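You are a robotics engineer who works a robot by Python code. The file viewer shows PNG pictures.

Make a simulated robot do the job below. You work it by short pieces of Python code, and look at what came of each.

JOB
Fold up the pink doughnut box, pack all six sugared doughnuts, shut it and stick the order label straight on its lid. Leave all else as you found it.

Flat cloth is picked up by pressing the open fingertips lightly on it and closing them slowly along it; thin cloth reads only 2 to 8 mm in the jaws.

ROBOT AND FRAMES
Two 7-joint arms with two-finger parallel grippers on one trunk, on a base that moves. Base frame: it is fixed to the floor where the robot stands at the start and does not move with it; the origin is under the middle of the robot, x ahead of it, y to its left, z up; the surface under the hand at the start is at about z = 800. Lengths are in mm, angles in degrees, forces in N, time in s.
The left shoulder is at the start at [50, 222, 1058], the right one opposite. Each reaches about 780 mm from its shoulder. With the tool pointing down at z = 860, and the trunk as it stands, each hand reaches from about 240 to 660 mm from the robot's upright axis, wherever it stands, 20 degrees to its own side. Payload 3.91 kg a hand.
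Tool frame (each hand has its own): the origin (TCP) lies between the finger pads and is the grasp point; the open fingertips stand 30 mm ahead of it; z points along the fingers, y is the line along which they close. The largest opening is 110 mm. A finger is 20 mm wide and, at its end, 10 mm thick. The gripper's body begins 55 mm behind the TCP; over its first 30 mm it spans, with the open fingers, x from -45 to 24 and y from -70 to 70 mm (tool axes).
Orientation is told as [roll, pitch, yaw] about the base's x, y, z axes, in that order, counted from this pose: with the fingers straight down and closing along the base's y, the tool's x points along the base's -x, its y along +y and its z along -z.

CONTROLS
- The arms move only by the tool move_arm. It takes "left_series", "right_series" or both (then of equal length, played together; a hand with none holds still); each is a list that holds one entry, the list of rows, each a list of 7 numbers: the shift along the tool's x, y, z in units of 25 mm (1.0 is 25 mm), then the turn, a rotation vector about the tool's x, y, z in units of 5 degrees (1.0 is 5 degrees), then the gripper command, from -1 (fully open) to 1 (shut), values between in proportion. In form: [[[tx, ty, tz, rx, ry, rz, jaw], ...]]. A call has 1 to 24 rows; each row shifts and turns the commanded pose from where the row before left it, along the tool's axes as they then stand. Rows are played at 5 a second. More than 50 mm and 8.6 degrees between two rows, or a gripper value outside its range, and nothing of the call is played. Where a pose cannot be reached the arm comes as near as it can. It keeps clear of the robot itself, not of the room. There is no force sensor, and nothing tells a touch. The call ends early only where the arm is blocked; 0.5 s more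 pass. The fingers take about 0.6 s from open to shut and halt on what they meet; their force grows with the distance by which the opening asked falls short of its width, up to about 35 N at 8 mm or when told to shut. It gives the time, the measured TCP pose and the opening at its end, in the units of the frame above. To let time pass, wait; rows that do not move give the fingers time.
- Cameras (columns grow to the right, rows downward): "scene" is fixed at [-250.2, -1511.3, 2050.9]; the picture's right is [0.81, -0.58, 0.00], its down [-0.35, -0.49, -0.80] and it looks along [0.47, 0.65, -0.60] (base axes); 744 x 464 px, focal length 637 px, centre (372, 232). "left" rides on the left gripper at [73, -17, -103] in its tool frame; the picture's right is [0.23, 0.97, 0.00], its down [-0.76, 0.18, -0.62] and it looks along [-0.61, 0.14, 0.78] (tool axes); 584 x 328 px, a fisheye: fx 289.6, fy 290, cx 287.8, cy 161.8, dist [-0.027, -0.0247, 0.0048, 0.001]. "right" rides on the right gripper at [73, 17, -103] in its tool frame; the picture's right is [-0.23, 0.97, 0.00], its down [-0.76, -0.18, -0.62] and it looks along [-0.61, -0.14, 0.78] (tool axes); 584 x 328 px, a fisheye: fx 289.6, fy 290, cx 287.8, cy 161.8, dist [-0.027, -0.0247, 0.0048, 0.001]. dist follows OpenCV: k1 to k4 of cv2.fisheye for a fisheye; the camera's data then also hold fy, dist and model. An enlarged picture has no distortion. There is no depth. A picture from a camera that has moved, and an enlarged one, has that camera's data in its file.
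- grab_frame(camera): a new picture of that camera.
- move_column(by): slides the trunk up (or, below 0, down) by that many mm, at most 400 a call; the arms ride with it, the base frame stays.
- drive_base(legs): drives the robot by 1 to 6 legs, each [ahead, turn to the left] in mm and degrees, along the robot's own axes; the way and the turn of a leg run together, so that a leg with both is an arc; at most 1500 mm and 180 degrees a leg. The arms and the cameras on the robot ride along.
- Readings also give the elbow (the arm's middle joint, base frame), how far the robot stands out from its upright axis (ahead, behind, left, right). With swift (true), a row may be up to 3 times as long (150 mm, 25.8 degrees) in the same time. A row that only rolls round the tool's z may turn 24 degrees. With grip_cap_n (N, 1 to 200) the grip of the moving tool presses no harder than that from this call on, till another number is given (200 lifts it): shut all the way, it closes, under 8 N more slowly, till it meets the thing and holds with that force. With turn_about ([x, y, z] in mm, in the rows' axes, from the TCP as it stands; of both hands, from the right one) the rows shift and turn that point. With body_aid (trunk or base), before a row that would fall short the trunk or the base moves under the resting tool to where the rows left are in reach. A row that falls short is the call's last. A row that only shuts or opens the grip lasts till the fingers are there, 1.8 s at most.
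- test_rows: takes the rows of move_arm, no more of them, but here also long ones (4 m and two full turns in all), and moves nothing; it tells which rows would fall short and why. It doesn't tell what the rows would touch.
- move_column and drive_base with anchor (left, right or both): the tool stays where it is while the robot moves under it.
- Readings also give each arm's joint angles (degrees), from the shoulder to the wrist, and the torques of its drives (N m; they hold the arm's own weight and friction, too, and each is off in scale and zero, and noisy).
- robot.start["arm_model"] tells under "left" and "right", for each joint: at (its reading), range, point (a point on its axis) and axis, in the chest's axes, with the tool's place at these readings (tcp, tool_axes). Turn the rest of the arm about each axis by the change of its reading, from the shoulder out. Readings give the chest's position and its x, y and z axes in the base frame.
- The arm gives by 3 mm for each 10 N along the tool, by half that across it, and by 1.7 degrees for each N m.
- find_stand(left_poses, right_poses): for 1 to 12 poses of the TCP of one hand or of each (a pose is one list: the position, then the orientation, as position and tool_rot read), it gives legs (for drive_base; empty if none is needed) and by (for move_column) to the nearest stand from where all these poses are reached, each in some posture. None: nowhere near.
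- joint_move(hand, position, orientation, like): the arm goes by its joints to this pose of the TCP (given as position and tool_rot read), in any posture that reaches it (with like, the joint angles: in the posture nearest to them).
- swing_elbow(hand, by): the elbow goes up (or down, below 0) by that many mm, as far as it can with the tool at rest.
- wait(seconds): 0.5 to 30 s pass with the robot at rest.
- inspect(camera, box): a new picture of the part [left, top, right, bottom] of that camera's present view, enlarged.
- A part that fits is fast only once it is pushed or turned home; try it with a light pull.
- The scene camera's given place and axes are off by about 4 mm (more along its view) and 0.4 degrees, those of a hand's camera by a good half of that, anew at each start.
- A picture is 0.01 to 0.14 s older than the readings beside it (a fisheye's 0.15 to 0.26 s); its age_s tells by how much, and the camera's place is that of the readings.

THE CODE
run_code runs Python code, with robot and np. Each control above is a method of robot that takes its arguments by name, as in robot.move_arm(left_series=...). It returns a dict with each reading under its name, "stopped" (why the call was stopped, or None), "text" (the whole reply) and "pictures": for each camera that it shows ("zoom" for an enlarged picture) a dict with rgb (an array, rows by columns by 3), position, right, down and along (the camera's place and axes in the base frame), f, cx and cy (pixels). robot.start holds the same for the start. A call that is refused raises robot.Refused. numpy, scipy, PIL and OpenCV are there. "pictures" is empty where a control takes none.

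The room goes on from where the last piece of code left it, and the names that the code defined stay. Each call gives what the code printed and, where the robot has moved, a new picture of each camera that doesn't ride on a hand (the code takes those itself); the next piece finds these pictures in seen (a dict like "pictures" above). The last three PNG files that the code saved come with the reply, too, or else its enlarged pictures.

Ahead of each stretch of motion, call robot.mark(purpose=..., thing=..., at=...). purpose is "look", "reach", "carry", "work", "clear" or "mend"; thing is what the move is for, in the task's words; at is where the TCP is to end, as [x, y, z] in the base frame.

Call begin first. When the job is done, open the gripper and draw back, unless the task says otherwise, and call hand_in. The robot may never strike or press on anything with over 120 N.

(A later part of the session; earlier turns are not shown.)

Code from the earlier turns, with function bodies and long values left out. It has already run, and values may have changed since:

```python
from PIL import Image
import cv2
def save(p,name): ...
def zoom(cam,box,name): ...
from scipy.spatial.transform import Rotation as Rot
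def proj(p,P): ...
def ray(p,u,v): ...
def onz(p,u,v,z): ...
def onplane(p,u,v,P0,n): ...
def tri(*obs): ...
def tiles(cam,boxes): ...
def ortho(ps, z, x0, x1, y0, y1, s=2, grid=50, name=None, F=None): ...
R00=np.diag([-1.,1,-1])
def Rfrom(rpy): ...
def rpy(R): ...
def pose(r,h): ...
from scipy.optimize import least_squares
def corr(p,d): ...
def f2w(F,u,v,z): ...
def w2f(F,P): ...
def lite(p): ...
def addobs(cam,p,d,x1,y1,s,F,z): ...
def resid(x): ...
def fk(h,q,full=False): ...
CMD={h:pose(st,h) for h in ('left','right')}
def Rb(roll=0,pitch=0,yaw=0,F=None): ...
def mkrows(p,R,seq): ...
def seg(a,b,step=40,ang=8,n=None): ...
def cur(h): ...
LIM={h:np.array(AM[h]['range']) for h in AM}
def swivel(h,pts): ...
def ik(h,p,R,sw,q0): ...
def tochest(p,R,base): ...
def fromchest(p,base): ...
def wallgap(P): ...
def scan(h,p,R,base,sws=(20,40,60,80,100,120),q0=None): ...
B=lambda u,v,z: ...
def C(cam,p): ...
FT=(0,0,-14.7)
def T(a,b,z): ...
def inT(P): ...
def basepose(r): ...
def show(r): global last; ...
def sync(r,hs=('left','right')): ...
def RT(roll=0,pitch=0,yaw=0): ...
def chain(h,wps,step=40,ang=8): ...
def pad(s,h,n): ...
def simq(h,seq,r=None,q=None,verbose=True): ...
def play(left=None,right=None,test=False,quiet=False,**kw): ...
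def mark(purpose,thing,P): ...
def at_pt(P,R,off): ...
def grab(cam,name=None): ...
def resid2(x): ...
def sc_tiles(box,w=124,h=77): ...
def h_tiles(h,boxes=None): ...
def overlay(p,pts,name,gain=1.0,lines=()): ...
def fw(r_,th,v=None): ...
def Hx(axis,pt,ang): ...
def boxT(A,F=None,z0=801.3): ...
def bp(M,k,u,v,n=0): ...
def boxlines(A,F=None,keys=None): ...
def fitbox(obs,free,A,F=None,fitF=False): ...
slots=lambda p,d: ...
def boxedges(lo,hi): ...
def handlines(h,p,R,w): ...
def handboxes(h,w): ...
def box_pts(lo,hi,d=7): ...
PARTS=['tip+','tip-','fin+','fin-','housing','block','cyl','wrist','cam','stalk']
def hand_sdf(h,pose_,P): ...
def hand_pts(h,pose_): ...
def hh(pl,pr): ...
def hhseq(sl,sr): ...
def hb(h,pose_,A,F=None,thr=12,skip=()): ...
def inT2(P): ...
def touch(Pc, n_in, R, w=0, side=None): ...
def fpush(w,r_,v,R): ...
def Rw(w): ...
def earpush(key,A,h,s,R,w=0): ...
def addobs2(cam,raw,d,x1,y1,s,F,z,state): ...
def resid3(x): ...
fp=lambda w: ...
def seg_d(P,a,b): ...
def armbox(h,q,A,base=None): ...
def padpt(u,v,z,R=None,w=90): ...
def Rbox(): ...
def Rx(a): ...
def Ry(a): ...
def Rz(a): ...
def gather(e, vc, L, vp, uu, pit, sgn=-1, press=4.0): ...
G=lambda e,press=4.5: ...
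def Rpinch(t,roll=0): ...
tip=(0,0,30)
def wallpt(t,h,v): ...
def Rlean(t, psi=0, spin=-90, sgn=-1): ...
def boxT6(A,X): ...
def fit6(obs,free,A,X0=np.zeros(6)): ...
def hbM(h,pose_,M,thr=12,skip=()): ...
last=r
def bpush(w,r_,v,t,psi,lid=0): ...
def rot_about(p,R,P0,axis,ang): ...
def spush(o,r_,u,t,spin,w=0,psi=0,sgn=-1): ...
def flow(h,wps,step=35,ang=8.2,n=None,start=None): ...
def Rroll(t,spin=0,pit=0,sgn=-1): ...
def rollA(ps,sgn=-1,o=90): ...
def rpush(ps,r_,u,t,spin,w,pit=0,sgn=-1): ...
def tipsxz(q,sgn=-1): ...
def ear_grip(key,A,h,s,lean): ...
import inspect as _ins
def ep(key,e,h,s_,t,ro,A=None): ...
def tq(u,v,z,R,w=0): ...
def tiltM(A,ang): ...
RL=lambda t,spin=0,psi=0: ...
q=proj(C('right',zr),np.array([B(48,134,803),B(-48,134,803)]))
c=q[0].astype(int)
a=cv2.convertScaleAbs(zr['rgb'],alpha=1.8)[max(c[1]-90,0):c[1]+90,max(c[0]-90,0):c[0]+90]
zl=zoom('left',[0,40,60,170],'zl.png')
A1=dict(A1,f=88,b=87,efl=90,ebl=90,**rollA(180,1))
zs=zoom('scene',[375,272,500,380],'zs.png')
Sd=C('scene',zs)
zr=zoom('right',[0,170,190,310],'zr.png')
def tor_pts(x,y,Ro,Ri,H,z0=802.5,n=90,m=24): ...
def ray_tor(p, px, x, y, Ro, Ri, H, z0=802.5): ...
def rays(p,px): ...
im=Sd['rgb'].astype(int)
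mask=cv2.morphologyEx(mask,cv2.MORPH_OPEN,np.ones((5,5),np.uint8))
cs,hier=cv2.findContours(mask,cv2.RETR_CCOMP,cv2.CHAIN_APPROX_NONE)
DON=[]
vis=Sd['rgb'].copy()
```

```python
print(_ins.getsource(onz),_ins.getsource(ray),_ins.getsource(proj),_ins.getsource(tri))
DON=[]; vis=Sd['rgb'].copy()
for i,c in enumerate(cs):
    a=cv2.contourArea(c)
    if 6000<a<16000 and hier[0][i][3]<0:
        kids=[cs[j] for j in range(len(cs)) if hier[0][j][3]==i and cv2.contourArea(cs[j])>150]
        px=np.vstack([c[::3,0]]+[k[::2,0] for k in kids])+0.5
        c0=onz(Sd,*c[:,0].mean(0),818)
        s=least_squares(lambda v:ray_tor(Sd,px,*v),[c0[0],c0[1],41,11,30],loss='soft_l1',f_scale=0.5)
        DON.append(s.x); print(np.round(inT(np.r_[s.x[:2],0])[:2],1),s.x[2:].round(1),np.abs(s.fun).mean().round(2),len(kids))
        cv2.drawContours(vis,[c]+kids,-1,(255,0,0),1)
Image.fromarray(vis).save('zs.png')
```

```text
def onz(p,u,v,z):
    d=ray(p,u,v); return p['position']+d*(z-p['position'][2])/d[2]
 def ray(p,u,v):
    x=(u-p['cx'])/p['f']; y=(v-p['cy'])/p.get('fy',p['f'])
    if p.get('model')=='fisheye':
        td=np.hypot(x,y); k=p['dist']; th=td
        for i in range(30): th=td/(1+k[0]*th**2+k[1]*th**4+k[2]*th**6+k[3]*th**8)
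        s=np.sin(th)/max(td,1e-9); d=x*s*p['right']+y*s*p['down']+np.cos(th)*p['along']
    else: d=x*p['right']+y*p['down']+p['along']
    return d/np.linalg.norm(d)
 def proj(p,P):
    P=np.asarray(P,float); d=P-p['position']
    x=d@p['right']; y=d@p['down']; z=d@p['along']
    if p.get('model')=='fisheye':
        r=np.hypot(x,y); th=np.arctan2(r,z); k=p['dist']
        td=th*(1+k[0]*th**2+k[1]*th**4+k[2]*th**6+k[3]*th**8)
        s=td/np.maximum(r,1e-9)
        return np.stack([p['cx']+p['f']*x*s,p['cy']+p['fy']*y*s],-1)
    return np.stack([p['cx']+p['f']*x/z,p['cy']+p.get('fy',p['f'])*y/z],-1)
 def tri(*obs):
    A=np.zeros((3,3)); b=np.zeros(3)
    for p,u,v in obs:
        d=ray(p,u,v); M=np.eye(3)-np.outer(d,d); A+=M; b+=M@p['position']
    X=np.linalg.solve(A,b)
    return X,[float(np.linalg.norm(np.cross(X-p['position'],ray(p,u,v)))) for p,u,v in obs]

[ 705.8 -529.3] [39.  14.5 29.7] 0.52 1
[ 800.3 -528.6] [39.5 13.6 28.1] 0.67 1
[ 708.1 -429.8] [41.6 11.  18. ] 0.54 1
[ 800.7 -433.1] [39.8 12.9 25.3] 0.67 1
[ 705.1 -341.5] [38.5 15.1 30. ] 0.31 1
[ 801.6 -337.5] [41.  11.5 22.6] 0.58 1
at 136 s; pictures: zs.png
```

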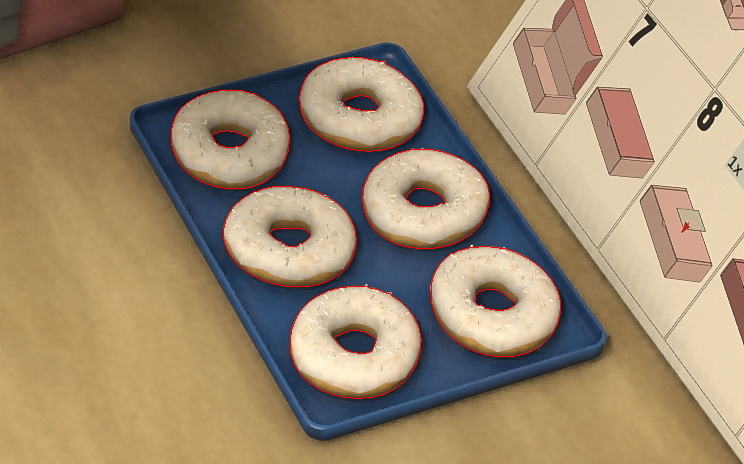

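```python
PX=[]
for i,c in enumerate(cs):
    a=cv2.contourArea(c)
    if 6000<a<16000 and hier[0][i][3]<0:
        kids=[cs[j] for j in range(len(cs)) if hier[0][j][3]==i and cv2.contourArea(cs[j])>150]
        PX.append(np.vstack([c[::3,0]]+[k[::2,0] for k in kids])+0.5)
def fitall(z0):
    def f(v): return np.concatenate([ray_tor(Sd,px,v[2*i],v[2*i+1],*v[12:],z0=z0) for i,px in enumerate(PX)])
    s=least_squares(f,np.r_[np.array(DON)[:,:2].ravel(),40,13,27],loss='soft_l1',f_scale=0.5); return s.x
v=fitall(803); print(v[12:].round(1)); D0=v[:12].reshape(6,2)
for d in D0: print(inT(np.r_[d,0])[:2].round(1))
zr=zoom('right',[10,195,150,290],'zr.png'); Rd=C('right',zr)
im=Rd['rgb'].copy()
for d in D0:
    m=np.zeros(im.shape[:2],np.uint8); P=tor_pts(*d,*v[12:],z0=803,n=300,m=90).reshape(-1,3); q=proj(Rd,P).round().astype(int)
    ok=(q[:,0]>=0)&(q[:,0]<584)&(q[:,1]>=0)&(q[:,1]<584); m[q[ok,1],q[ok,0]]=1; m=cv2.morphologyEx(m,cv2.MORPH_CLOSE,np.ones((5,5),np.uint8))
    cc,_=cv2.findContours(m,cv2.RETR_CCOMP,cv2.CHAIN_APPROX_NONE); cv2.drawContours(im,cc,-1,(0,255,0),1)
Image.fromarray(np.hstack([Rd['rgb'],im])).save('zr.png'); print(Rd['f'])
```

```text
[39.9 13.  26.2]
[ 706.4 -528.3]
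[ 800.4 -528.1]
[ 706.1 -434.1]
[ 800.2 -434. ]
[ 705.7 -340. ]
[ 800.1 -339.7]
289.3
at 136 s; pictures: zr.png
```

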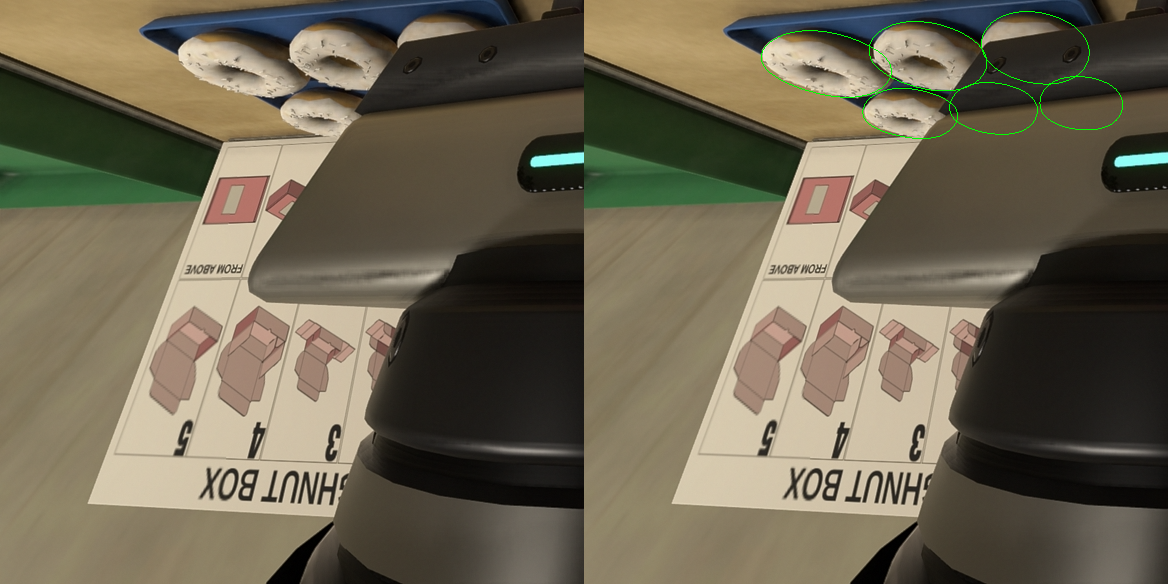

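```python
print(PARTS)
o=ortho(Sd,813,640,880,-600,-270,s=3,grid=20,name='tray.png',F=FT)
```

```text
['tip+', 'tip-', 'fin+', 'fin-', 'housing', 'block', 'cyl', 'wrist', 'cam', 'stalk']
at 136 s; pictures: tray.png
```

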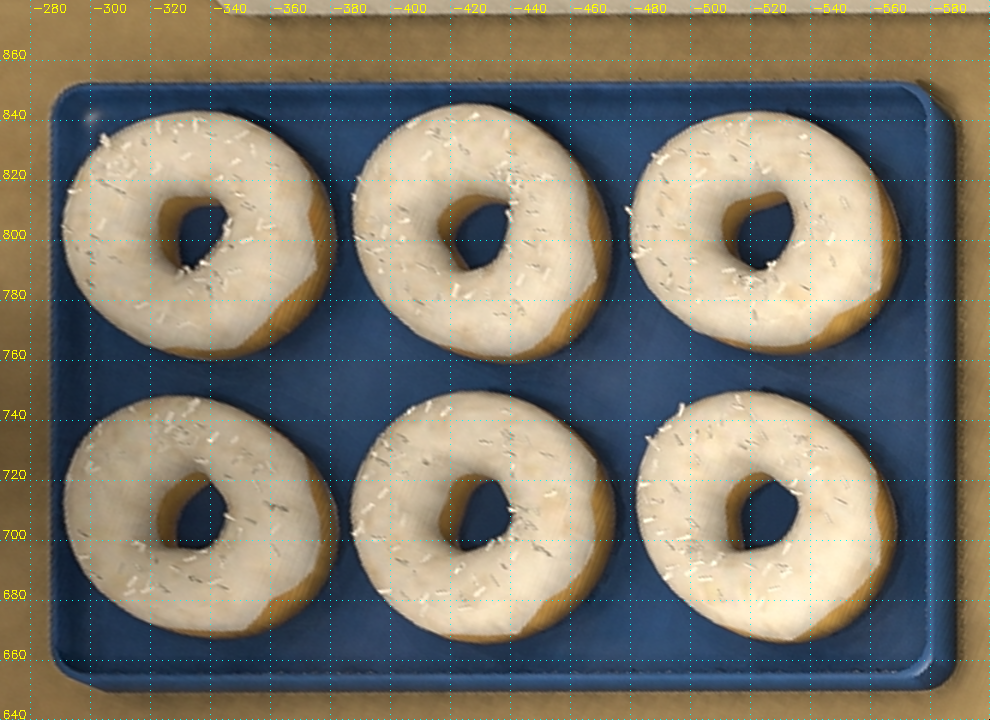

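```python
def dust_grip(sgn,A,d,e,L0,flip,F=None):
    key='dl' if sgn>0 else 'dr'; M=boxT(A,F)[key]; ddir=M[:3,0]; edir=sgn*M[:3,1]; c,s_=np.cos(np.radians(L0)),np.sin(np.radians(L0))
    z=-c*ddir-s_*edir; x=(c*edir-s_*ddir)*(-1 if flip else 1); R=np.stack([x,np.cross(z,x),z],1)
    return at_pt(bp({key:M},key,164.6+d,sgn*(130+e)),R,tip),R
def tuck_grip(sgn,A,e,ins,tilt,flip,F=None):
    M=boxT(A,F)['tuck']; edir=M[:3,0]; vdir=sgn*M[:3,1]; c,s_=np.cos(np.radians(tilt)),np.sin(np.radians(tilt))
    z=-c*vdir+s_*edir; x=(-c*edir-s_*vdir)*(-1 if flip else 1); R=np.stack([x,np.cross(z,x),z],1)   # camera toward the crease side unless flip
    return at_pt(bp({'t':M},'t',344+e,sgn*(125-ins)),R,tip),R
def via(a,b,n=12): return [(a[0]+(b[0]-a[0])*f,a[1]@Rot.from_rotvec(Rot.from_matrix(a[1].T@b[1]).as_rotvec()*f).as_matrix(),0) for f in np.linspace(0,1,n+1)[1:]]
print(LIM['left'].tolist(),LIM['right'].tolist())
A3=dict(A1,b=88,lid=1,dl=0,dr=0)
for a0 in (680,710):
    F=np.array([*T(a0,-50,0)[:2],6-14.7]); print('== box at',a0)
    for h,sgn,flip in (('left',1,0),('right',-1,1)):
        key='dl' if sgn>0 else 'dr'
        S=[dust_grip(sgn,dict(A3,**{key:dl}),128,46,12,flip,F)+(3,) for dl in np.linspace(0,92,10)]+[dust_grip(sgn,dict(A3,**{key:92},lid=l),128,46,12,flip,F)+(3,) for l in np.linspace(8,55,7)]
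        o=simq(h,via(cur(h),S[0])+S,verbose=False)
        for i in (12,17,21,25,28): print(h,i,o[i][0].round(),'elbow',o[i][1].round(),'wrist',o[i][2].round())
        print([hb(h,S[i],dict(A3,**{key:dl},lid=l),F,thr=10,skip=(key,)) for i,dl,l in ((0,0,1),(9,92,1),(16,92,55))])
```

```text
[[-66.0, 170.0], [-23.0, 147.0], [-147.0, 147.0], [2.0, 144.0], [-164.0, 164.0], [-115.0, 115.0], [-172.0, 172.0]] [[-66.0, 170.0], [-23.0, 147.0], [-147.0, 147.0], [2.0, 144.0], [-164.0, 164.0], [-115.0, 115.0], [-172.0, 172.0]]
== box at 680
left 12 [ 86.  24. -74.  66.  91. -95. -52.] elbow [ 503.  309. 1164.] wrist [ 756.  181. 1217.]
left 17 [ 85.  30. -75.  89.  83. -91.  15.] elbow [ 485.  336. 1160.] wrist [ 689.  140. 1219.]
left 21 [ 86.  23. -78.  90.  77. -96.  64.] elbow [ 506.  304. 1165.] wrist [ 675.   77. 1219.]
left 25 [ 79.  33. -90. 128.  37. -92.  93.] elbow [ 473.  346. 1128.] wrist [ 513.   60. 1128.]
left 28 [  68.   30. -112.  131.   -9. -100.  108.] elbow [ 464.  332. 1069.] wrist [ 433.   52. 1008.]
[[], [], []]
right 12 [ 99.  44. -97.  75. -73.  85. -56.] elbow [ 570. -431. 1211.] wrist [ 803. -260. 1217.]
right 17 [ 104.   51. -102.   98.  -83.   77.   11.] elbow [ 548. -459. 1224.] wrist [ 728. -234. 1219.]
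right 21 [ 107.   44. -104.  102.  -88.   80.   63.] elbow [ 566. -429. 1240.] wrist [ 702. -175. 1219.]
right 25 [ 101.   53. -115.  139. -140.   78.  101.] elbow [ 542. -470. 1208.] wrist [ 539. -192. 1128.]
right 28 [  81.   46. -131.  141. -193.   98.  121.] elbow [ 560. -442. 1130.] wrist [ 459. -201. 1008.]
[[], [], []]
== box at 710
left 12 [ 88.  17. -75.  52.  90. -95. -59.] elbow [ 518.  278. 1171.] wrist [ 786.  181. 1217.]
left 17 [ 86.  26. -76.  79.  83. -90.  10.] elbow [ 498.  317. 1164.] wrist [ 719.  140. 1219.]
left 21 [ 87.  19. -78.  81.  76. -95.  59.] elbow [ 514.  288. 1168.] wrist [ 705.   77. 1219.]
left 25 [ 79.  32. -90. 122.  38. -89.  89.] elbow [ 477.  341. 1129.] wrist [ 543.   60. 1128.]
left 28 [  68.   30. -108.  127.   -7.  -94.  106.] elbow [ 464.  333. 1071.] wrist [ 463.   52. 1008.]
[[], [], []]
right 12 [ 98.  39. -97.  64. -73.  86. -62.] elbow [ 584. -406. 1210.] wrist [ 833. -260. 1217.]
right 17 [ 104.   47. -102.   89.  -81.   77.    6.] elbow [ 560. -443. 1225.] wrist [ 758. -234. 1219.]
right 21 [ 107.   41. -106.   94.  -87.   79.   58.] elbow [ 573. -415. 1242.] wrist [ 732. -175. 1219.]
right 25 [ 102.   52. -116.  133. -139.   73.   98.] elbow [ 544. -467. 1212.] wrist [ 569. -192. 1128.]
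right 28 [  82.   48. -129.  136. -190.   91.  119.] elbow [ 557. -449. 1138.] wrist [ 489. -201. 1008.]
[[], [], []]
at 136 s; pictures: none, as the robot has not moved
```

```python
def tr(**S):
    a={}
    for h,s in S.items():
        idx=np.unique(np.linspace(0,len(s)-1,min(24,len(s))).round().astype(int)); a[h+'_series']=[mkrows(*CMD[h],[s[i] for i in idx])]
    print(robot.test_rows(**a)['text'])
F=np.array([*T(700,-50,0)[:2],6-14.7])
SS={}
for h,sgn,flip in (('left',1,0),('right',-1,1)):
    key='dl' if sgn>0 else 'dr'
    S=[dust_grip(sgn,dict(A3,**{key:dl}),128,46,8,flip,F)+(3,) for dl in np.linspace(0,92,7)]+[dust_grip(sgn,dict(A3,**{key:92},lid=l),128,46,8,flip,F)+(3,) for l in np.linspace(6,56,11)]
    SS[h]=via(cur(h),S[0],4)+S
    print([hb(h,S[i],dict(A3,**{key:dl},lid=l),F,thr=12,skip=(key,)) for i,dl,l in ((0,0,1),(6,92,1),(15,92,46))])
tr(right=SS['right']); tr(left=SS['left'])
A4=dict(A3,dl=88,dr=88,lid=46)
ST=[tuck_grip(1,dict(A4,tuck=t_,lid=l),42,20,0,0,F)+(3,) for t_,l in ((0,46),(25,48),(50,52),(75,57),(95,63),(101,68),(98,73))]
o=simq('left',SS['left'][:20]+via(SS['left'][19],ST[0],8)+ST,verbose=False)
for i in range(-7,0): print(o[i][0].round(),'elbow',o[i][1].round(),'wrist',o[i][2].round())
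for q,(t_,l) in zip(ST,((0,46),(25,48),(50,52),(75,57),(95,63),(101,68),(98,73))): print(t_,l,hb('left',q,dict(A4,tuck=t_,lid=l),F,thr=12,skip=('tuck',)))
tr(left=SS['left'][:20:3]+via(SS['left'][19],ST[0],4)+ST)
```

```text
[[], [], []]
[[], [], []]
right hand would fall short: row 21, 22 (row 21: joint 3, 5 at its end (1 is at the shoulder); short by 11.0 mm and 4.0 degrees; another posture of the arm reaches the last pose; with body_aid the robot looks for a place from which the rows are in reach)
every row is in reach
[  95.   51. -125.  101. -154.  -52.  185.] elbow [ 407.  412. 1183.] wrist [ 607.  267. 1033.]
[  87.   53. -119.  102. -160.  -50.  158.] elbow [ 395.  418. 1159.] wrist [ 592.  265. 1013.]
[  78.   54. -112.  101. -165.  -49.  129.] elbow [ 388.  419. 1130.] wrist [582. 264. 982.]
[  68.   53. -105.   96. -171.  -50.  100.] elbow [ 385.  413. 1100.] wrist [582. 264. 950.]
[  61.   50.  -99.   91. -175.  -53.   75.] elbow [ 384.  404. 1074.] wrist [587. 265. 923.]
[  57.   49.  -96.   88. -177.  -54.   63.] elbow [ 383.  398. 1061.] wrist [587. 265. 906.]
[  55.   48.  -96.   86. -178.  -55.   60.] elbow [ 382.  395. 1053.] wrist [583. 264. 891.]
0 46 []
25 48 []
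50 52 []
75 57 [('fin-', 'dl', 9.3)]
95 63 [('tip-', 'dl', 2.4), ('fin-', 'dl', 2.3)]
101 68 [('tip+', 'dl', 11.6), ('tip-', 'dl', -1.0), ('fin-', 'dl', 2.0)]
98 73 [('tip+', 'f', 7.8), ('tip-', 'f', 11.2), ('fin+', 'f', 6.8), ('fin-', 'f', 10.5), ('tip+', 'efl', 9.2), ('tip-', 'efl', 7.2), ('fin+', 'efl', 7.7), ('fin-', 'efl', 4.7), ('tip-', 'dl', 0.7), ('fin-', 'dl', 2.0), ('tip+', 'ol', 7.2), ('tip-', 'ol', 5.7), ('fin+', 'ol', 4.0), ('fin-', 'ol', 0.6), ('tip+', 'sl', 5.1), ('tip-', 'sl', 2.5), ('fin+', 'sl', 4.1), ('fin-', 'sl', 0.4), ('tip+', 'il', 5.1), ('tip-', 'il', 2.5), ('fin+', 'il', 4.2), ('fin-', 'il', 0.6)]
every row is in reach
at 136 s; pictures: scene
```

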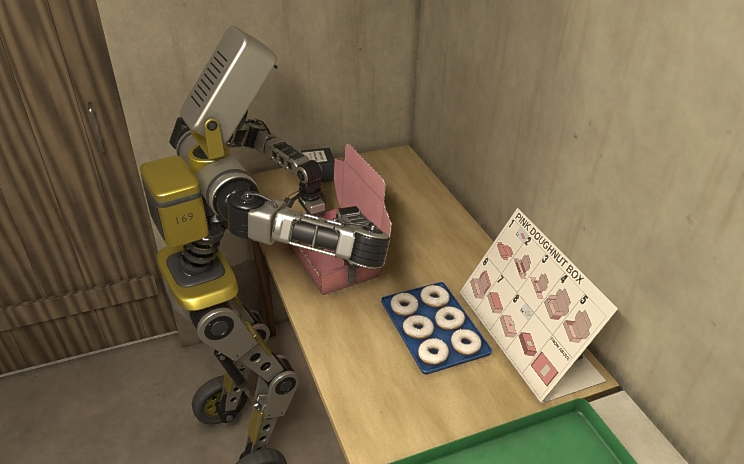

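```python
FB=np.array([*T(585,-53.5,0)[:2],6.3-14.7])
dT=T(115,3,0)-T(0,0,0); FN=FB+np.r_[dT[:2],0]
pr0,Rr0,_=cur('right'); pl0,Rl0,_=cur('left')
DT={'FL':(706,-340),'FM':(706,-434),'FR':(706,-528),'BL':(800,-340),'BM':(800,-434),'BR':(800,-528)}
RT_=lambda yaw: Rb(0,0,yaw-14.7)
def ring(c,R,side,z,w=38.5,off=24.2): return (np.r_[np.array(c)[:2],z]+side*off*R[:,1],R,w)
R45=RT_(-45)
fr=[0.08,0.28,0.55,0.8,0.95,1]
sr=[(pr0+[0,0,1],Rr0,0)]+[(pr0+dT*f+[0,0,1.5],Rr0,0) for f in fr]+[(pr0+dT+[0,0,1],Rr0,24)]
hov=ring(T(*DT['FL'],0),R45,+1,886)
sr+=flow('right',[(pr0+dT+[0,0,68],Rr0,30),(T(718,-262,925),RT_(-22),38.5),hov],step=36,start=sr[-1])
pw,Rw=dust_grip(1,A3,128,46,8,0,FN); wait=(pw-Rw[:,2]*70+Rbox()[:,1]*10,Rw,44)
sl=[(pl0+[0,0,36],Rl0,26),(pl0+[0,0,76]+dT*0.08,Rl0,30)]
sl+=flow('left',[(B(30,215,990),Rroll(8,-35,0,1),44),(B(150,235,1085),Rroll(8,-75,0,1),44),wait],step=40,start=sl[-1])
fs=[0]+fr+[1]*30
for i in range(max(len(sl),len(sr))):
    F=FB+np.r_[dT[:2],0]*fs[i]; a=sl[min(i,len(sl)-1)]; b=sr[min(i,len(sr)-1)]
    print(i,np.round(inT(a[0])),hb('left',a,A3,F,thr=14) if i else '',np.round(inT(b[0])),hb('right',b,A3,F,thr=14) if i>8 else '')
play(left=sl,right=sr,test=True)
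```

```text
0 [567.  79. 886.]  [ 597. -191.  851.] 
1 [576.  80. 926.] [] [ 606. -191.  852.] 
2 [579.  98. 940.] [] [ 629. -191.  852.] 
3 [583. 116. 953.] [] [ 660. -190.  852.] 
4 [586. 133. 967.] [] [ 689. -189.  852.] 
5 [589. 151. 981.] [] [ 706. -189.  852.] 
6 [599. 166. 996.] [] [ 712. -188.  852.] 
7 [ 621.  172. 1014.] [] [ 712. -188.  851.] 
8 [ 643.  178. 1032.] [] [ 712. -188.  884.] 
9 [ 666.  185. 1051.] [] [ 712. -188.  917.] []
10 [ 688.  191. 1069.] [] [ 713. -203.  919.] [('tip+', 'orr', 12.7), ('tip+', 'sr', 12.5), ('tip+', 'ir', 12.5)]
11 [ 712.  195. 1086.] [] [ 714. -218.  921.] [('tip+', 'orr', 13.9), ('tip+', 'sr', 13.9)]
12 [ 744.  177. 1094.] [] [ 716. -233.  922.] []
13 [ 776.  159. 1101.] [] [ 717. -248.  924.] []
14 [ 776.  159. 1101.] [] [ 718. -263.  924.] []
15 [ 776.  159. 1101.] [] [ 721. -284.  912.] []
16 [ 776.  159. 1101.] [] [ 723. -305.  899.] []
17 [ 776.  159. 1101.] [] [ 725. -326.  886.] []
 sim left qmin [  65.   18.  -83.   52.   68. -105.  -57.] qmax [ 94.  49. -68. 117.  91. -93.  77.] elbow b [280. 405.] end elbow [ 517.  280. 1203.] sw 73 err 0.0
 sim right qmin [  84.   42. -112.   94. -108.   68. -123.] qmax [  93.   61. -105.  121.  -91.   76.  -83.] elbow b [-500. -420.] end elbow [ 515. -500. 1169.] sw 103 err 0.1
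18 rows; every row is in reach
at 136 s; pictures: scene
```

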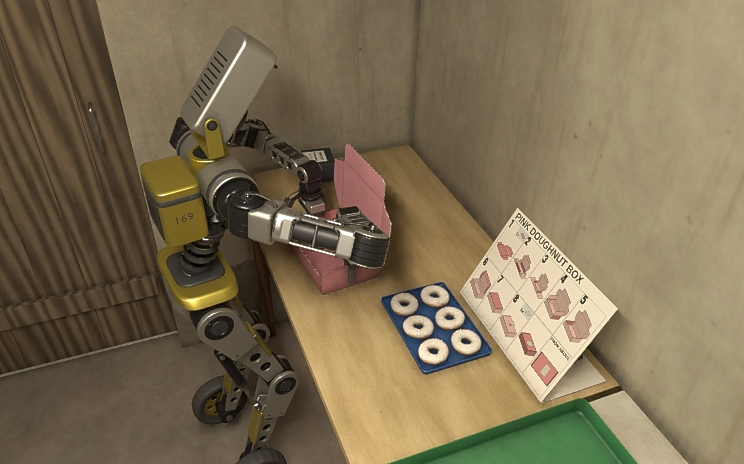

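```python
RT_=lambda yaw: Rz(yaw-14.7)@R00
RB_=lambda yaw: Rbox()@Rz(yaw)@R00
R45=RT_(-45); hov=ring(T(*DT['FL'],0),R45,+1,884); print(inT(hov[0]))
sr=[(pr0+[0,0,1],Rr0,0)]+[(pr0+dT*f+[0,0,1.5],Rr0,0) for f in fr]+[(pr0+dT+[0,0,1.5],Rr0,26)]*2
n1=len(sr)
sr2=flow('right',[(pr0+dT+[0,0,72],Rr0,30),(T(718,-262,927),RT_(-22),38.5),hov],step=36,start=sr[-1])
mark('carry','doughnut box (slide it beside the tray)',sr[-1][0])
play(left=sl[:n1],right=sr,quiet=True)
mark('reach','first doughnut',hov[0])
play(left=sl[n1:],right=sr2)
FB=FN
pl=grab('left','l.png'); pr=grab('right','r.png')
```

```text
[ 723.11 -322.89  884.  ]
t 140.7 stopped None base [ 207.2 -120.8   -5.3 1181.5]
  left T [ 774.6  157.2 1099.8] rot [ -1.   -7.4 -98.1] w 43.8 | err T [-1.  -1.8 -1.4] [ 0.6 -0.1  0.2] | q [  93.   18.  -70.   53.   86. -105.  -56.] elbow [ 518.  281. 1202.]
  right T [ 723.5 -325.2  883.5] rot [  0.3  -0.2 -59.7] w 38.5 | err T [ 0.4 -2.3 -0.5] [-0.  -0.4  0. ] | q [  86.   62. -106.   96.  -94.   71.  -91.] elbow [ 513. -502. 1165.]
at 141 s; pictures: scene, l.png, r.png
```

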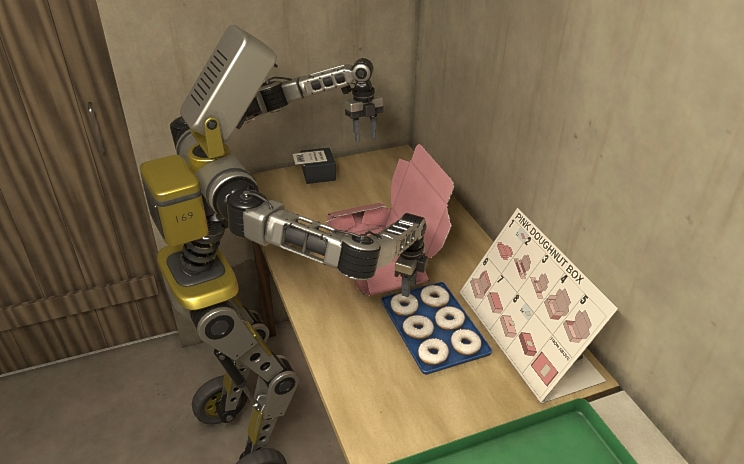

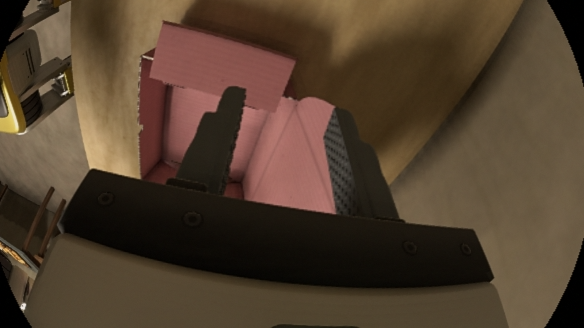

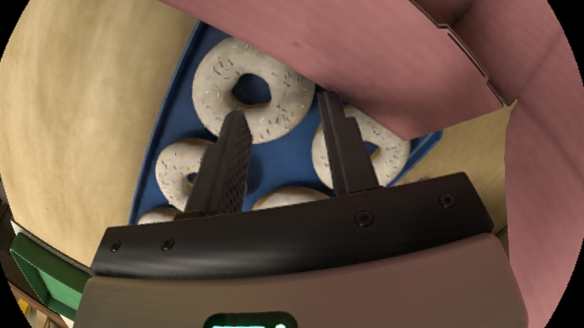

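```python
zs=zoom('scene',[310,135,470,315],'zs.png')
zl=zoom('left',[120,0,360,210],'zl.png'); Image.fromarray(cv2.convertScaleAbs(zl['rgb'],alpha=1.5)).save('zl.png')
zr=zoom('right',[250,0,560,200],'zr.png'); Image.fromarray(cv2.convertScaleAbs(zr['rgb'],alpha=1.4)).save('zr.png')
```

```text
at 141 s; pictures: zs.png, zl.png, zr.png
```

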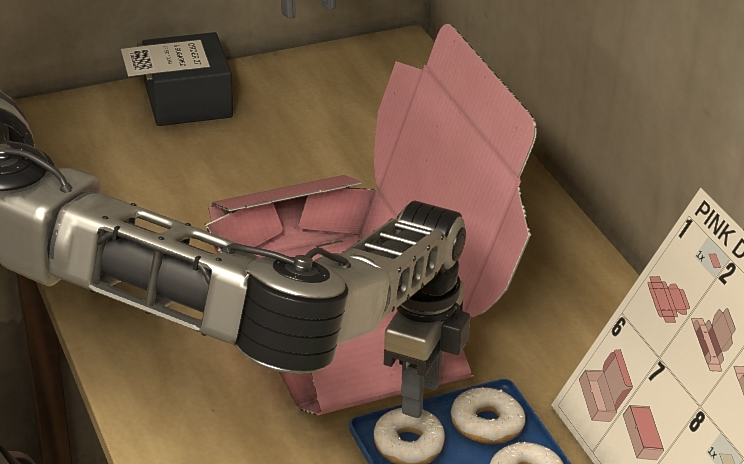

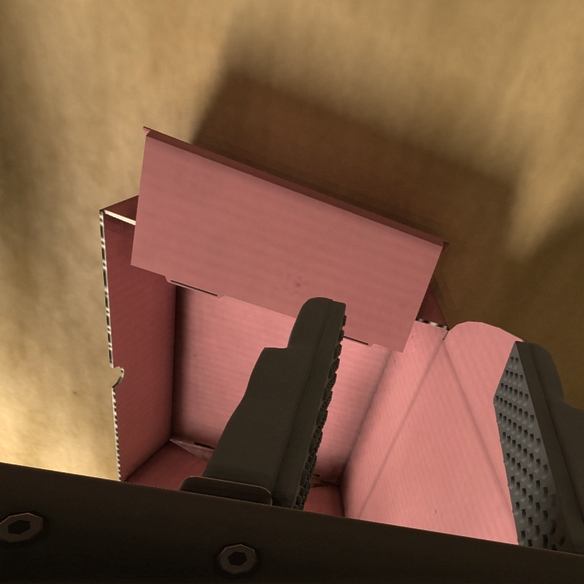

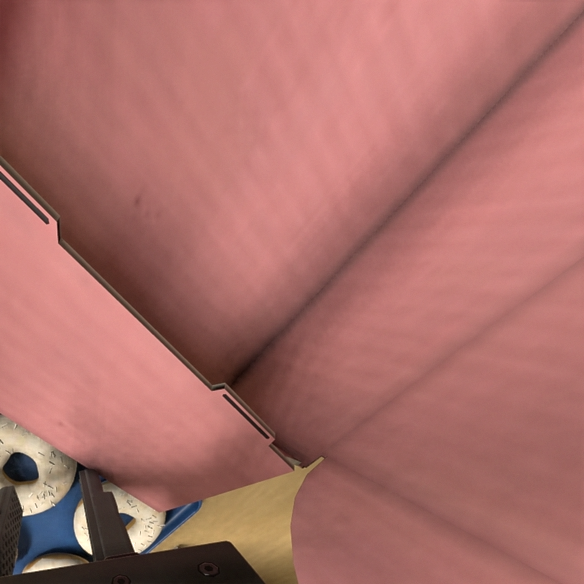

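```python
print(last.keys()); print(last['text']); print([k for k in robot.start.keys()])
A5=dict(A1,f=72,b=68,lid=0,ol=62,sl=55,il=50,orr=58,sr=55,ir=50,efl=86,ebl=86,efr=86,ebr=86)
S_=C('scene',zs); L_=C('left',zl); R_=C('right',zr)
zs1=zoom('scene',[320,195,400,250],'zs1.png'); zs2=zoom('scene',[345,255,430,305],'zs2.png')
overlay(L_,[],'zl.png',gain=1.5,lines=boxlines(A5))
```

```text
dict_keys(['stopped', 'text', 'time_s', 'left_position', 'left_tool_rot', 'left_width', 'left_joint angles', 'left_joint torques', 'left_elbow', 'right_position', 'right_tool_rot', 'right_width', 'right_joint angles', 'right_joint torques', 'right_elbow', "left joints allow a turn about the tool's z of", "right joints allow a turn about the tool's z of", 'trunk travel left (down, up)', 'robot x, y, heading', 'stands out', 'chest position', 'chest axes', 'pictures'])
time_s: 140.7
left_position: [789.1, -44.5, 1099.8]
left_tool_rot: [-1.0, -7.4, -98.1]
left_width: 43.8
left_joint angles: [92.7, 17.6, -69.8, 53.3, 86.4, -105.2, -56.5]
left_joint torques: [15.22, 0.85, 4.55, 1.17, 0.17, 0.07, 0.13]
left_elbow: [572.3, 140.5, 1202.3]
right_position: [617.3, -498.1, 883.5]
right_tool_rot: [0.3, -0.2, -59.7]
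right_width: 38.5
right_joint angles: [86.4, 62.0, -105.7, 95.8, -93.9, 71.2, -90.9]
right_joint torques: [10.41, 0.71, 5.36, 0.03, -0.01, 0.06, 0.05]
right_elbow: [368.6, -615.7, 1165.2]
left joints allow a turn about the tool's z of: [110.0, -230.0]
right joints allow a turn about the tool's z of: [260.0, -80.0]
trunk travel left (down, up): [-421.0, 62.0]
robot x, y, heading: [205.6, -121.3, -5.5]
stands out: [631.0, 293.0, 366.0, 542.0]
chest position: [207.2, -120.8, 1181.5]
chest axes: [[0.9958, -0.0916, 0.0002], [0.0916, 0.9958, -0.0001], [-0.0001, 0.0001, 1.0]]
['stopped', 'text', 'time_s', 'left_position', 'left_tool_rot', 'left_width', 'left_joint angles', 'left_joint torques', 'left_elbow', 'right_position', 'right_tool_rot', 'right_width', 'right_joint angles', 'right_joint torques', 'right_elbow', 'trunk travel left (down, up)', 'robot x, y, heading', 'stands out', 'chest position', 'chest axes', 'pictures', 'arm_model']
at 141 s; pictures: zs1.png, zs2.png, zl.png
```

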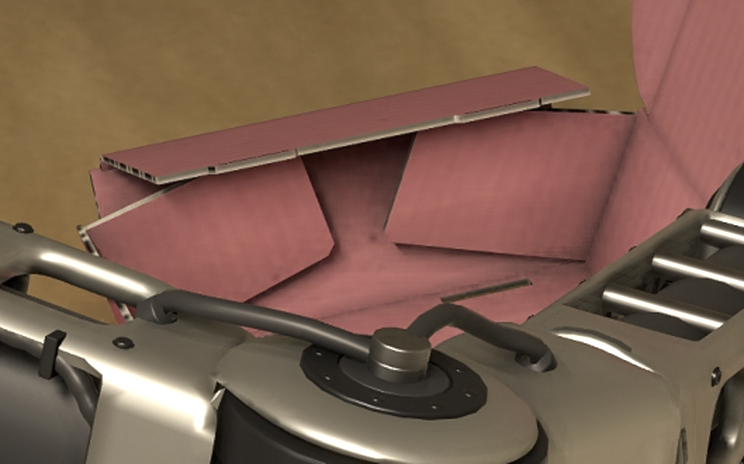

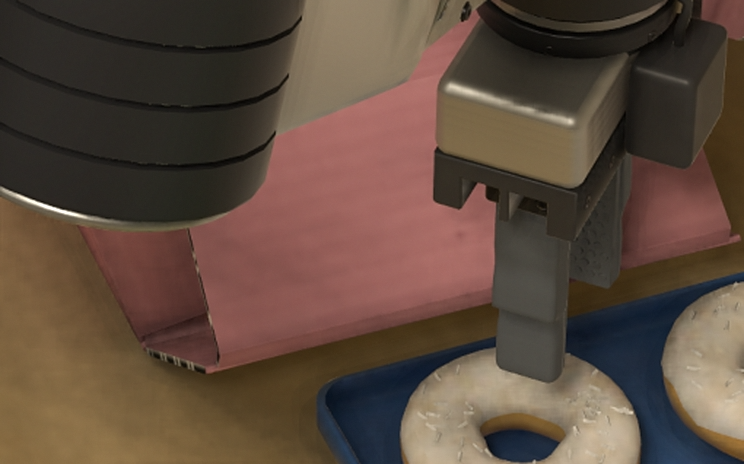

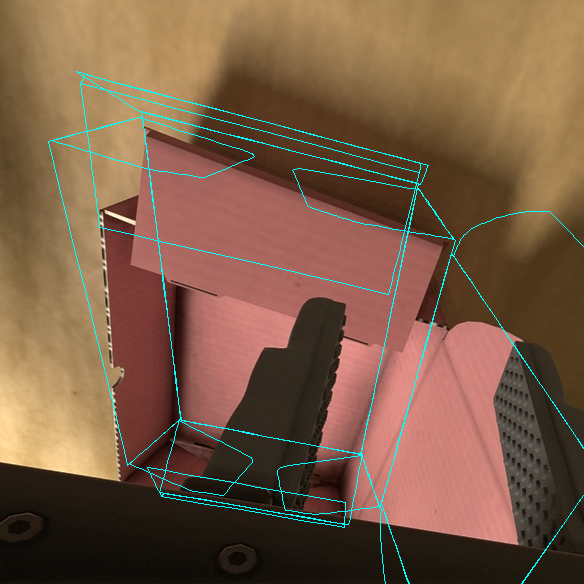

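```python
S1=C('scene',zs1); S2=C('scene',zs2)
obs=[(L_,'ol',(-93,215),(145,127)),(L_,'ol',(93,215),(447,243)),(L_,'il',(-89,292.3),(131,263)),(L_,'il',(89,292.3),(403,352)),(L_,'f',(-164,138),(101,211)),
 (L_,'base',(-91.6,-138),(173,438)),(L_,'b',(164.6,138),(445,325)),
 (S1,'il',(-89,292.3),(158,181)),(S1,'il',(89,292.3),(590,91)),(S1,'ol',(-93,215),(91,172)),(S1,'il',(89,221.5),(535,68)),(S1,'il',(-89,221.5),(103,158)),(S1,'f',(-164,138),(80,229)),
 (S1,'ebl',(162,138),(637,114)),(S1,'ebl',(95,138),(586,261)),(S1,'ebl',(95,221),(398,243)),(S1,'ebl',(147,225),(416,133)),(S1,'efl',(-95,221),(330,254)),(S1,'efl',(-147,225),(300,155)),
 (S2,'orr',(-93,-140.7),(143,345)),(S2,'orr',(-93,-215),(206,370)),(S2,'orr',(93,-215),(738,237)),
 (R_,'ir',(89,-292.3),(300,468)),(R_,'ir',(30,-292.3),(213,387)),(R_,'ir',(-30,-292.3),(60,240)),
 (S_,'dl',(314,194),(397,62)),(S_,'dr',(314,-194),(530,234)),(S_,'lid',(344,-127),(520,180))]
A5,F5=fitbox(obs,['f','b','lid','ol','sl','il','orr','sr','ir','efl','ebl'],A5,fitF=True)
overlay(L_,[],'zl.png',gain=1.5,lines=boxlines(A5,F5))
overlay(S_,[],'zs.png',gain=1.3,lines=boxlines(A5,F5))
overlay(R_,[],'zr.png',gain=1.3,lines=boxlines(A5,F5))
```

```text
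{'f': 72.7, 'b': 74.3, 'lid': -2.6, 'ol': 47.4, 'sl': 68.5, 'il': 38.7, 'orr': 34.4, 'sr': 78.2, 'ir': 31.1, 'efl': 88.8, 'ebl': 88.1} F(T) [707.9 -98. ] -0.67 res mm [-0.2 -0.   2.3 -0.4 -1.9  0.3  2.8  1.2 -0.2  1.1 -3.3  2.   0.7  4.1 -3.6  1.4  2.5  0.2 -1.1 -1.7  0.1 -0.2 -1.2 -0.3 -1.2 -1.7 -0.9 -1.3  0.6
 -2.3 -2.1  1.2  0.6 -0.4 -0.3  0.9 -0.5 -0.4 -1.3  0.  -0.9  0.1 -0.3  0.2 -0.3  1.6 -0.1 -1.   3.8  1.1 -0.5 -1.2  3.1  2.3 -2.  -1.2]
at 141 s; pictures: zl.png, zs.png, zr.png
```

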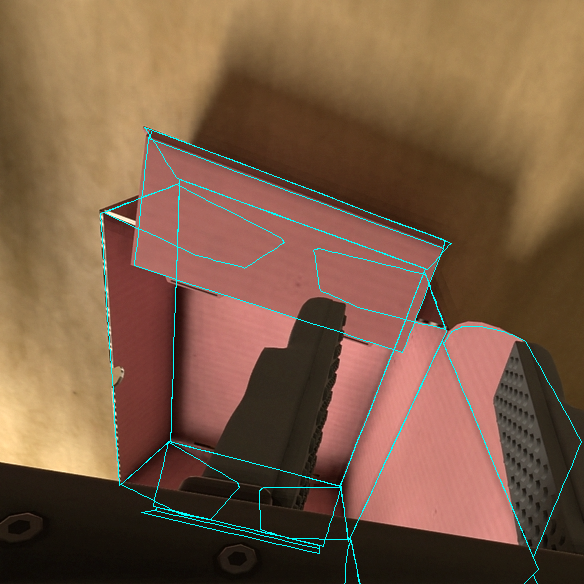

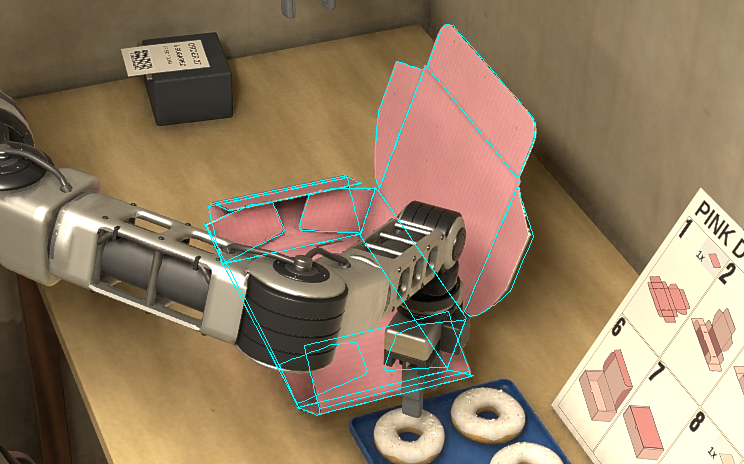

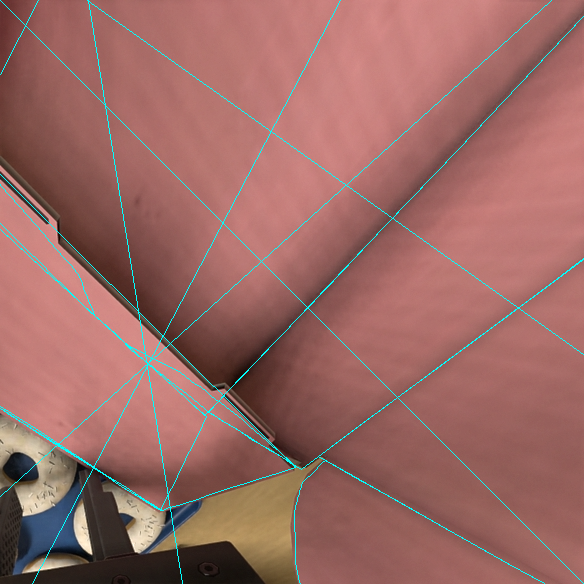

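```python
FB=np.array(F5)
zl2=zoom('left',[165,140,285,215],'zl.png'); L2=C('left',zl2)
im1=cv2.convertScaleAbs(zl2['rgb'],alpha=2.2); im2=overlay(L2,[],None,gain=2.2,lines=boxlines(A5,keys=['base','efr','ebr','orr','f','b']))
Image.fromarray(np.hstack([im1,im2])).save('zl.png')
zr2=zoom('right',[330,0,520,60],'zr.png'); R2=C('right',zr2)
im1=cv2.convertScaleAbs(zr2['rgb'],alpha=1.3); im2=overlay(R2,[],None,gain=1.3,lines=boxlines(A5,keys=['base','efr','ebr','ir','f','b']))
Image.fromarray(np.hstack([im1,im2])).save('zr.png')
zd=zoom('right',[130,10,450,230],'zd.png'); Rd=C('right',zd)
def draw_don(p,cent,z0=803,im=None):
    im=p['rgb'].copy() if im is None else im; H,W=im.shape[:2]
    for d in cent:
        m=np.zeros((H,W),np.uint8); P=tor_pts(d[0],d[1],39.9,13,26.2,z0=z0,n=500,m=160).reshape(-1,3); q=proj(p,P).round().astype(int)
        ok=(q[:,0]>=0)&(q[:,0]<W)&(q[:,1]>=0)&(q[:,1]<H)&((P-p['position'])@p['along']>0); m[q[ok,1],q[ok,0]]=1; m=cv2.morphologyEx(m,cv2.MORPH_CLOSE,np.ones((5,5),np.uint8))
        cc,_=cv2.findContours(m,cv2.RETR_CCOMP,cv2.CHAIN_APPROX_NONE); cv2.drawContours(im,cc,-1,(0,255,0),1)
    return im
Image.fromarray(draw_don(Rd,[T(*v,0) for v in DT.values()])).save('zd.png')
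```

```text
at 141 s; pictures: zl.png, zr.png, zd.png
```

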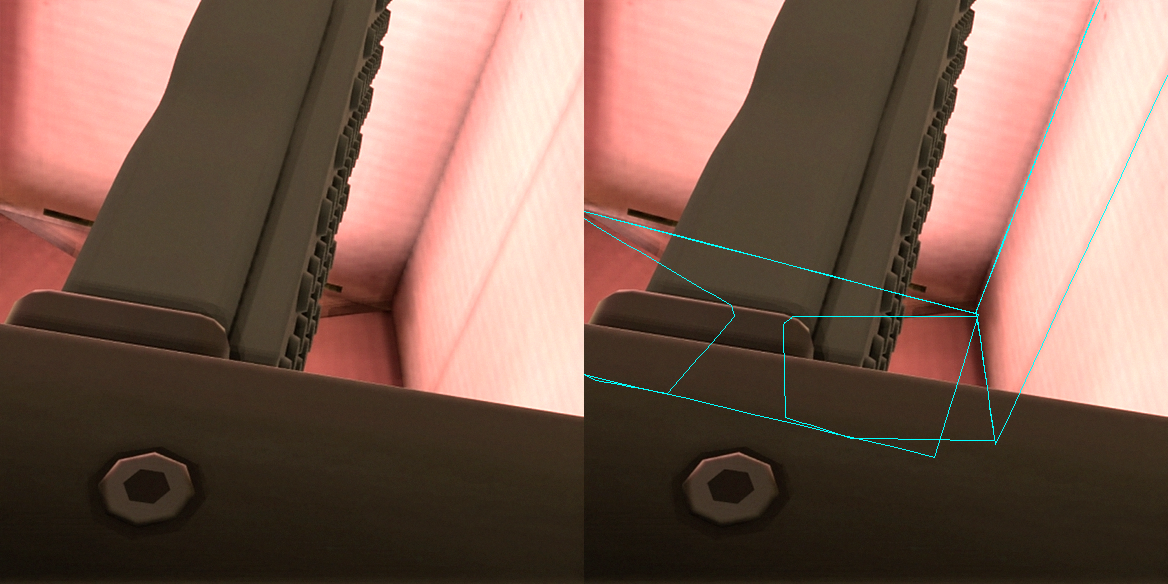

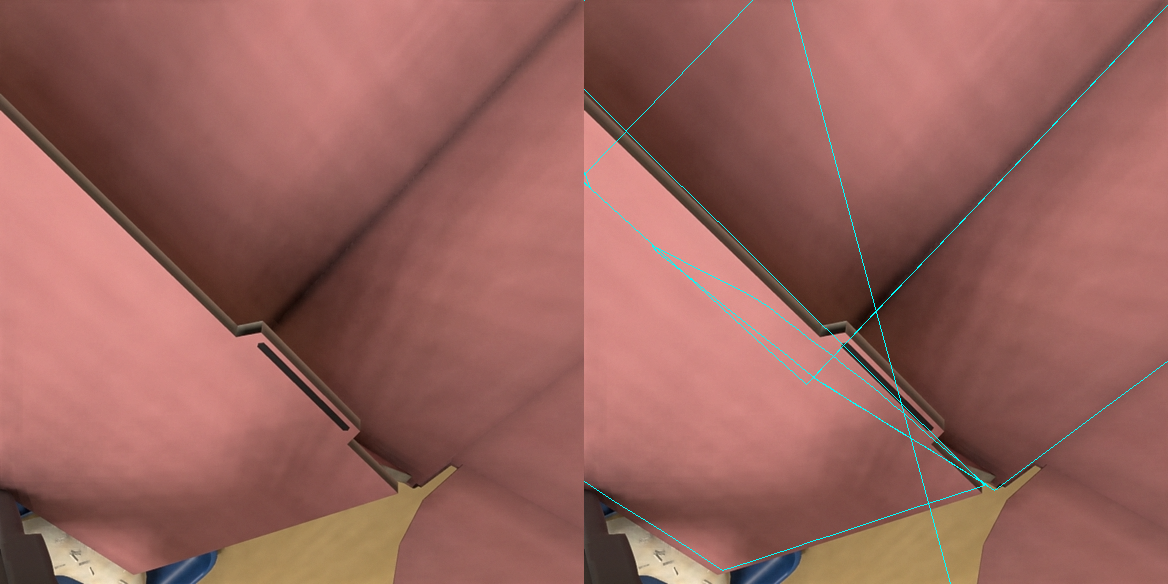

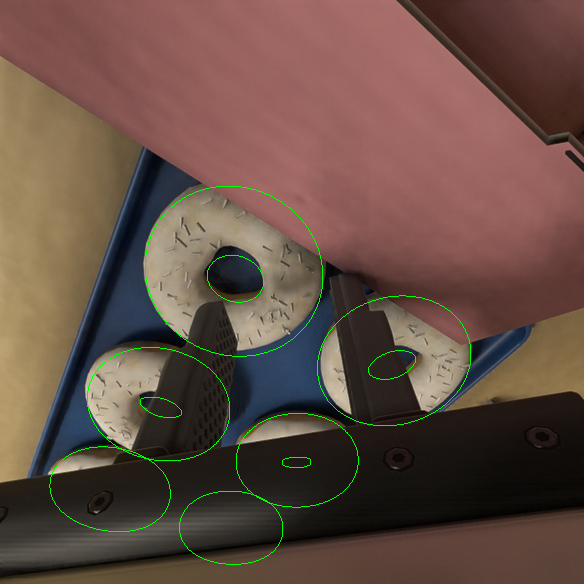

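```python
def gam(o,t,w,u,sgn,eng=11,pit=0,out=0,back=0):
    o_,t_=np.radians(o),np.radians(t); wd=np.array([-np.cos(o_),np.sin(o_)]); wn=np.array([-np.sin(o_),-np.cos(o_)])
    a=np.array([np.sin(t_),-np.cos(t_)]); l=np.array([np.cos(t_),np.sin(t_)])
    Cc=75*wd+1.3*wn; W=Cc-wd*eng/abs(wd@a); padl=min(l@Cc,l@W)-out
    p=l*(padl+w/2)+a*(a@Cc+eng-back); R=Rroll(t,0,pit,sgn)
    return (at_pt(B(u,sgn*(140.7-p[0]),801.3+p[1]),R,tip),R,w)
DP=np.vstack([tor_pts(*T(*v,0)[:2],40,13,28,z0=803,n=40,m=12).reshape(-1,3) for v in DT.values()])
TRIM=np.array([T(a,-287,815) for a in np.linspace(654,852,60)])
def hd(h,q):
    D=hand_sdf(h,q,np.vstack([DP,TRIM])).min(1); i=D.argmin(); return (PARTS[i],round(float(D[i]),1))
def gA(o,sgn,ps=108): k='r' if sgn<0 else 'l'; return {('orr' if sgn<0 else 'ol'):o,'s'+k:72,'i'+k:ps-72}
planGR=[(34,55,64,-22,9),(42,54,64,-20,10),(51,49,63,-17,11),(60,41,62,-14,12),(70,32,62,-11,12),(80,23,62,-8,13),(89,15,62,-5,14)]
GR=[gam(o,t,w,u,-1,e) for o,t,w,u,e in planGR]
for a,q in zip(planGR,GR): print(a,np.round(inT(q[0])),tipsxz(q),hb('right',q,dict(A5,**gA(a[0],-1)),thr=12),hd('right',q))
planGL=[(47,52,44,0,10),(55,46,44,0,11),(63,39,43,0,12)]
GL=[gam(o,t,w,u,1,e) for o,t,w,u,e in planGL]+[gam(63,30,42,0,1,13),gam(63,22,41,0,1,14)]
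for a,q in zip([47,55,63,63,63],GL): print(a,np.round(inT(q[0])),tipsxz(q,1),hb('left',q,dict(A5,**gA(a,1,107 if a<50 else 100)),thr=12))
pr0,Rr0,_=cur('right'); pl0,Rl0,_=cur('left')
r_in=gam(34,55,64,-22,-1,9,out=6,back=32); l_in=gam(47,52,44,0,1,10,out=7,back=40)
sr=flow('right',[(pr0+T(0,-14,22)-T(0,0,0),Rr0,44),r_in],step=30)
sl=flow('left',[(B(40,250,1000),Rroll(25,-50,0,1),44),l_in],step=40)
for q in sr: print('R',np.round(inT(q[0])),hb('right',q,A5,thr=14),hd('right',q))
for q in sl: print('L',np.round(inT(q[0])),hb('left',q,A5,thr=20))
play(left=sl+GL,right=sr+GR,test=True)
```

```text
(34, 55, 64, -22, 9) [ 684. -300.  880.] [array([-18.8,  88.1]), array([-55.5,  35.7])] [('tip-', 'orr', 0.0), ('tip-', 'sr', 0.0), ('tip+', 'ir', 5.4), ('tip-', 'ir', 6.2)] ('tip-', 5.4)
(42, 54, 64, -20, 10) [ 686. -293.  887.] [array([-11.5,  94.3]), array([-49.1,  42.5])] [('tip-', 'orr', 0.2), ('tip-', 'sr', 1.0), ('tip+', 'ir', 11.6), ('tip-', 'ir', 7.3)] ('tip-', 13.9)
(51, 49, 63, -17, 11) [ 689. -282.  894.] [array([ 0.2, 96.3]), array([-41.2,  48.8])] [('tip-', 'orr', 0.1), ('tip-', 'sr', 1.8), ('tip-', 'ir', 8.2)] ('tip-', 24.0)
(60, 41, 62, -14, 12) [ 692. -267.  898.] [array([14.3, 94.4]), array([-32.5,  53.7])] [('tip-', 'orr', 0.3), ('tip-', 'sr', 2.2), ('tip-', 'ir', 8.6)] ('tip-', 33.8)
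(70, 32, 62, -11, 12) [ 695. -251.  902.] [array([29.9, 91.4]), array([-22.7,  58.5])] [('tip-', 'orr', 0.3), ('tip-', 'sr', 2.4), ('tip-', 'ir', 8.8)] ('tip-', 43.1)
(80, 23, 62, -8, 13) [ 698. -234.  902.] [array([45.1, 84.7]), array([-12. ,  60.5])] [('tip-', 'efr', 7.4), ('tip-', 'orr', 0.6), ('tip-', 'sr', 2.8), ('tip-', 'ir', 9.3)] ('tip-', 50.8)
(89, 15, 62, -5, 14) [ 701. -219.  899.] [array([57.5, 76.6]), array([-2.4, 60.5])] [('tip-', 'efr', 2.9), ('tip-', 'ebr', 11.4), ('tip-', 'orr', 0.5), ('tip-', 'sr', 3.3), ('tip-', 'ir', 9.8)] ('tip-', 57.2)
47 [710.  98. 884.] [array([-18.1,  81.2]), array([-45.2,  46.6])] [('tip+', 'ol', 0.0), ('tip+', 'sl', 1.5), ('tip+', 'il', 7.9), ('tip-', 'il', 4.9)]
55 [710.  87. 889.] [array([-7.1, 83.2]), array([-37.7,  51.5])] [('tip+', 'ol', 0.2), ('tip+', 'sl', 2.0), ('tip+', 'il', 8.4), ('tip-', 'il', 1.0)]
63 [710.  75. 893.] [array([ 3.8, 82.4]), array([-29.6,  55.3])] [('tip+', 'ol', 0.4), ('tip+', 'sl', 2.4), ('tip+', 'il', 8.8), ('tip-', 'il', 0.1)]
63 [710.  69. 892.] [array([ 7.1, 75.6]), array([-29.3,  54.6])] [('tip+', 'ol', 0.2), ('tip+', 'sl', 0.6), ('tip+', 'il', 6.9), ('tip-', 'il', -6.1)]
63 [710.  65. 890.] [array([ 8.1, 68.6]), array([-30. ,  53.3])] [('tip-', 'efl', 11.9), ('tip-', 'ebl', 11.6), ('tip+', 'ol', 0.1), ('tip+', 'sl', 0.1), ('tip+', 'il', 6.0), ('tip-', 'il', -5.1)]
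R [ 723. -337.  906.] [] ('tip-', 44.7)
R [ 718. -336.  905.] [] ('tip-', 39.8)
R [ 714. -335.  903.] [] ('tip-', 35.4)
R [ 710. -334.  902.] [] ('tip-', 31.5)
R [ 705. -334.  901.] [] ('tip-', 28.4)
R [ 701. -333.  899.] [] ('tip-', 24.4)
R [ 696. -332.  898.] [] ('tip-', 20.6)
R [ 692. -331.  897.] [] ('tip-', 17.0)
R [ 688. -331.  895.] [] ('tip-', 13.9)
R [ 683. -330.  894.] [] ('tip-', 11.3)
L [ 770.  157. 1080.] []
L [ 765.  156. 1059.] []
L [ 760.  154. 1037.] []
L [ 755.  153. 1016.] []
L [749. 151. 997.] []
L [744. 149. 983.] []
L [738. 146. 970.] []
L [733. 144. 956.] []
L [727. 141. 943.] []
L [722. 139. 930.] []
L [716. 136. 916.] []
L [711. 134. 903.] []
 sim left qmin [  52.   20.  -74.   55.   84. -103.  -50.] qmax [ 89.  33. -56.  78. 110. -72.  38.] elbow b [291. 346.] end elbow [ 479.  309. 1071.] sw 72 err 0.1
 sim right qmin [  65.   57. -109.   86.  -92.   49. -196.] qmax [ 90.  80. -96. 103. -28.  74. -93.] elbow b [-549. -482.] end elbow [ 531. -482. 1176.] sw 103 err 0.2
17 rows; every row is in reach
at 141 s; pictures: scene
```

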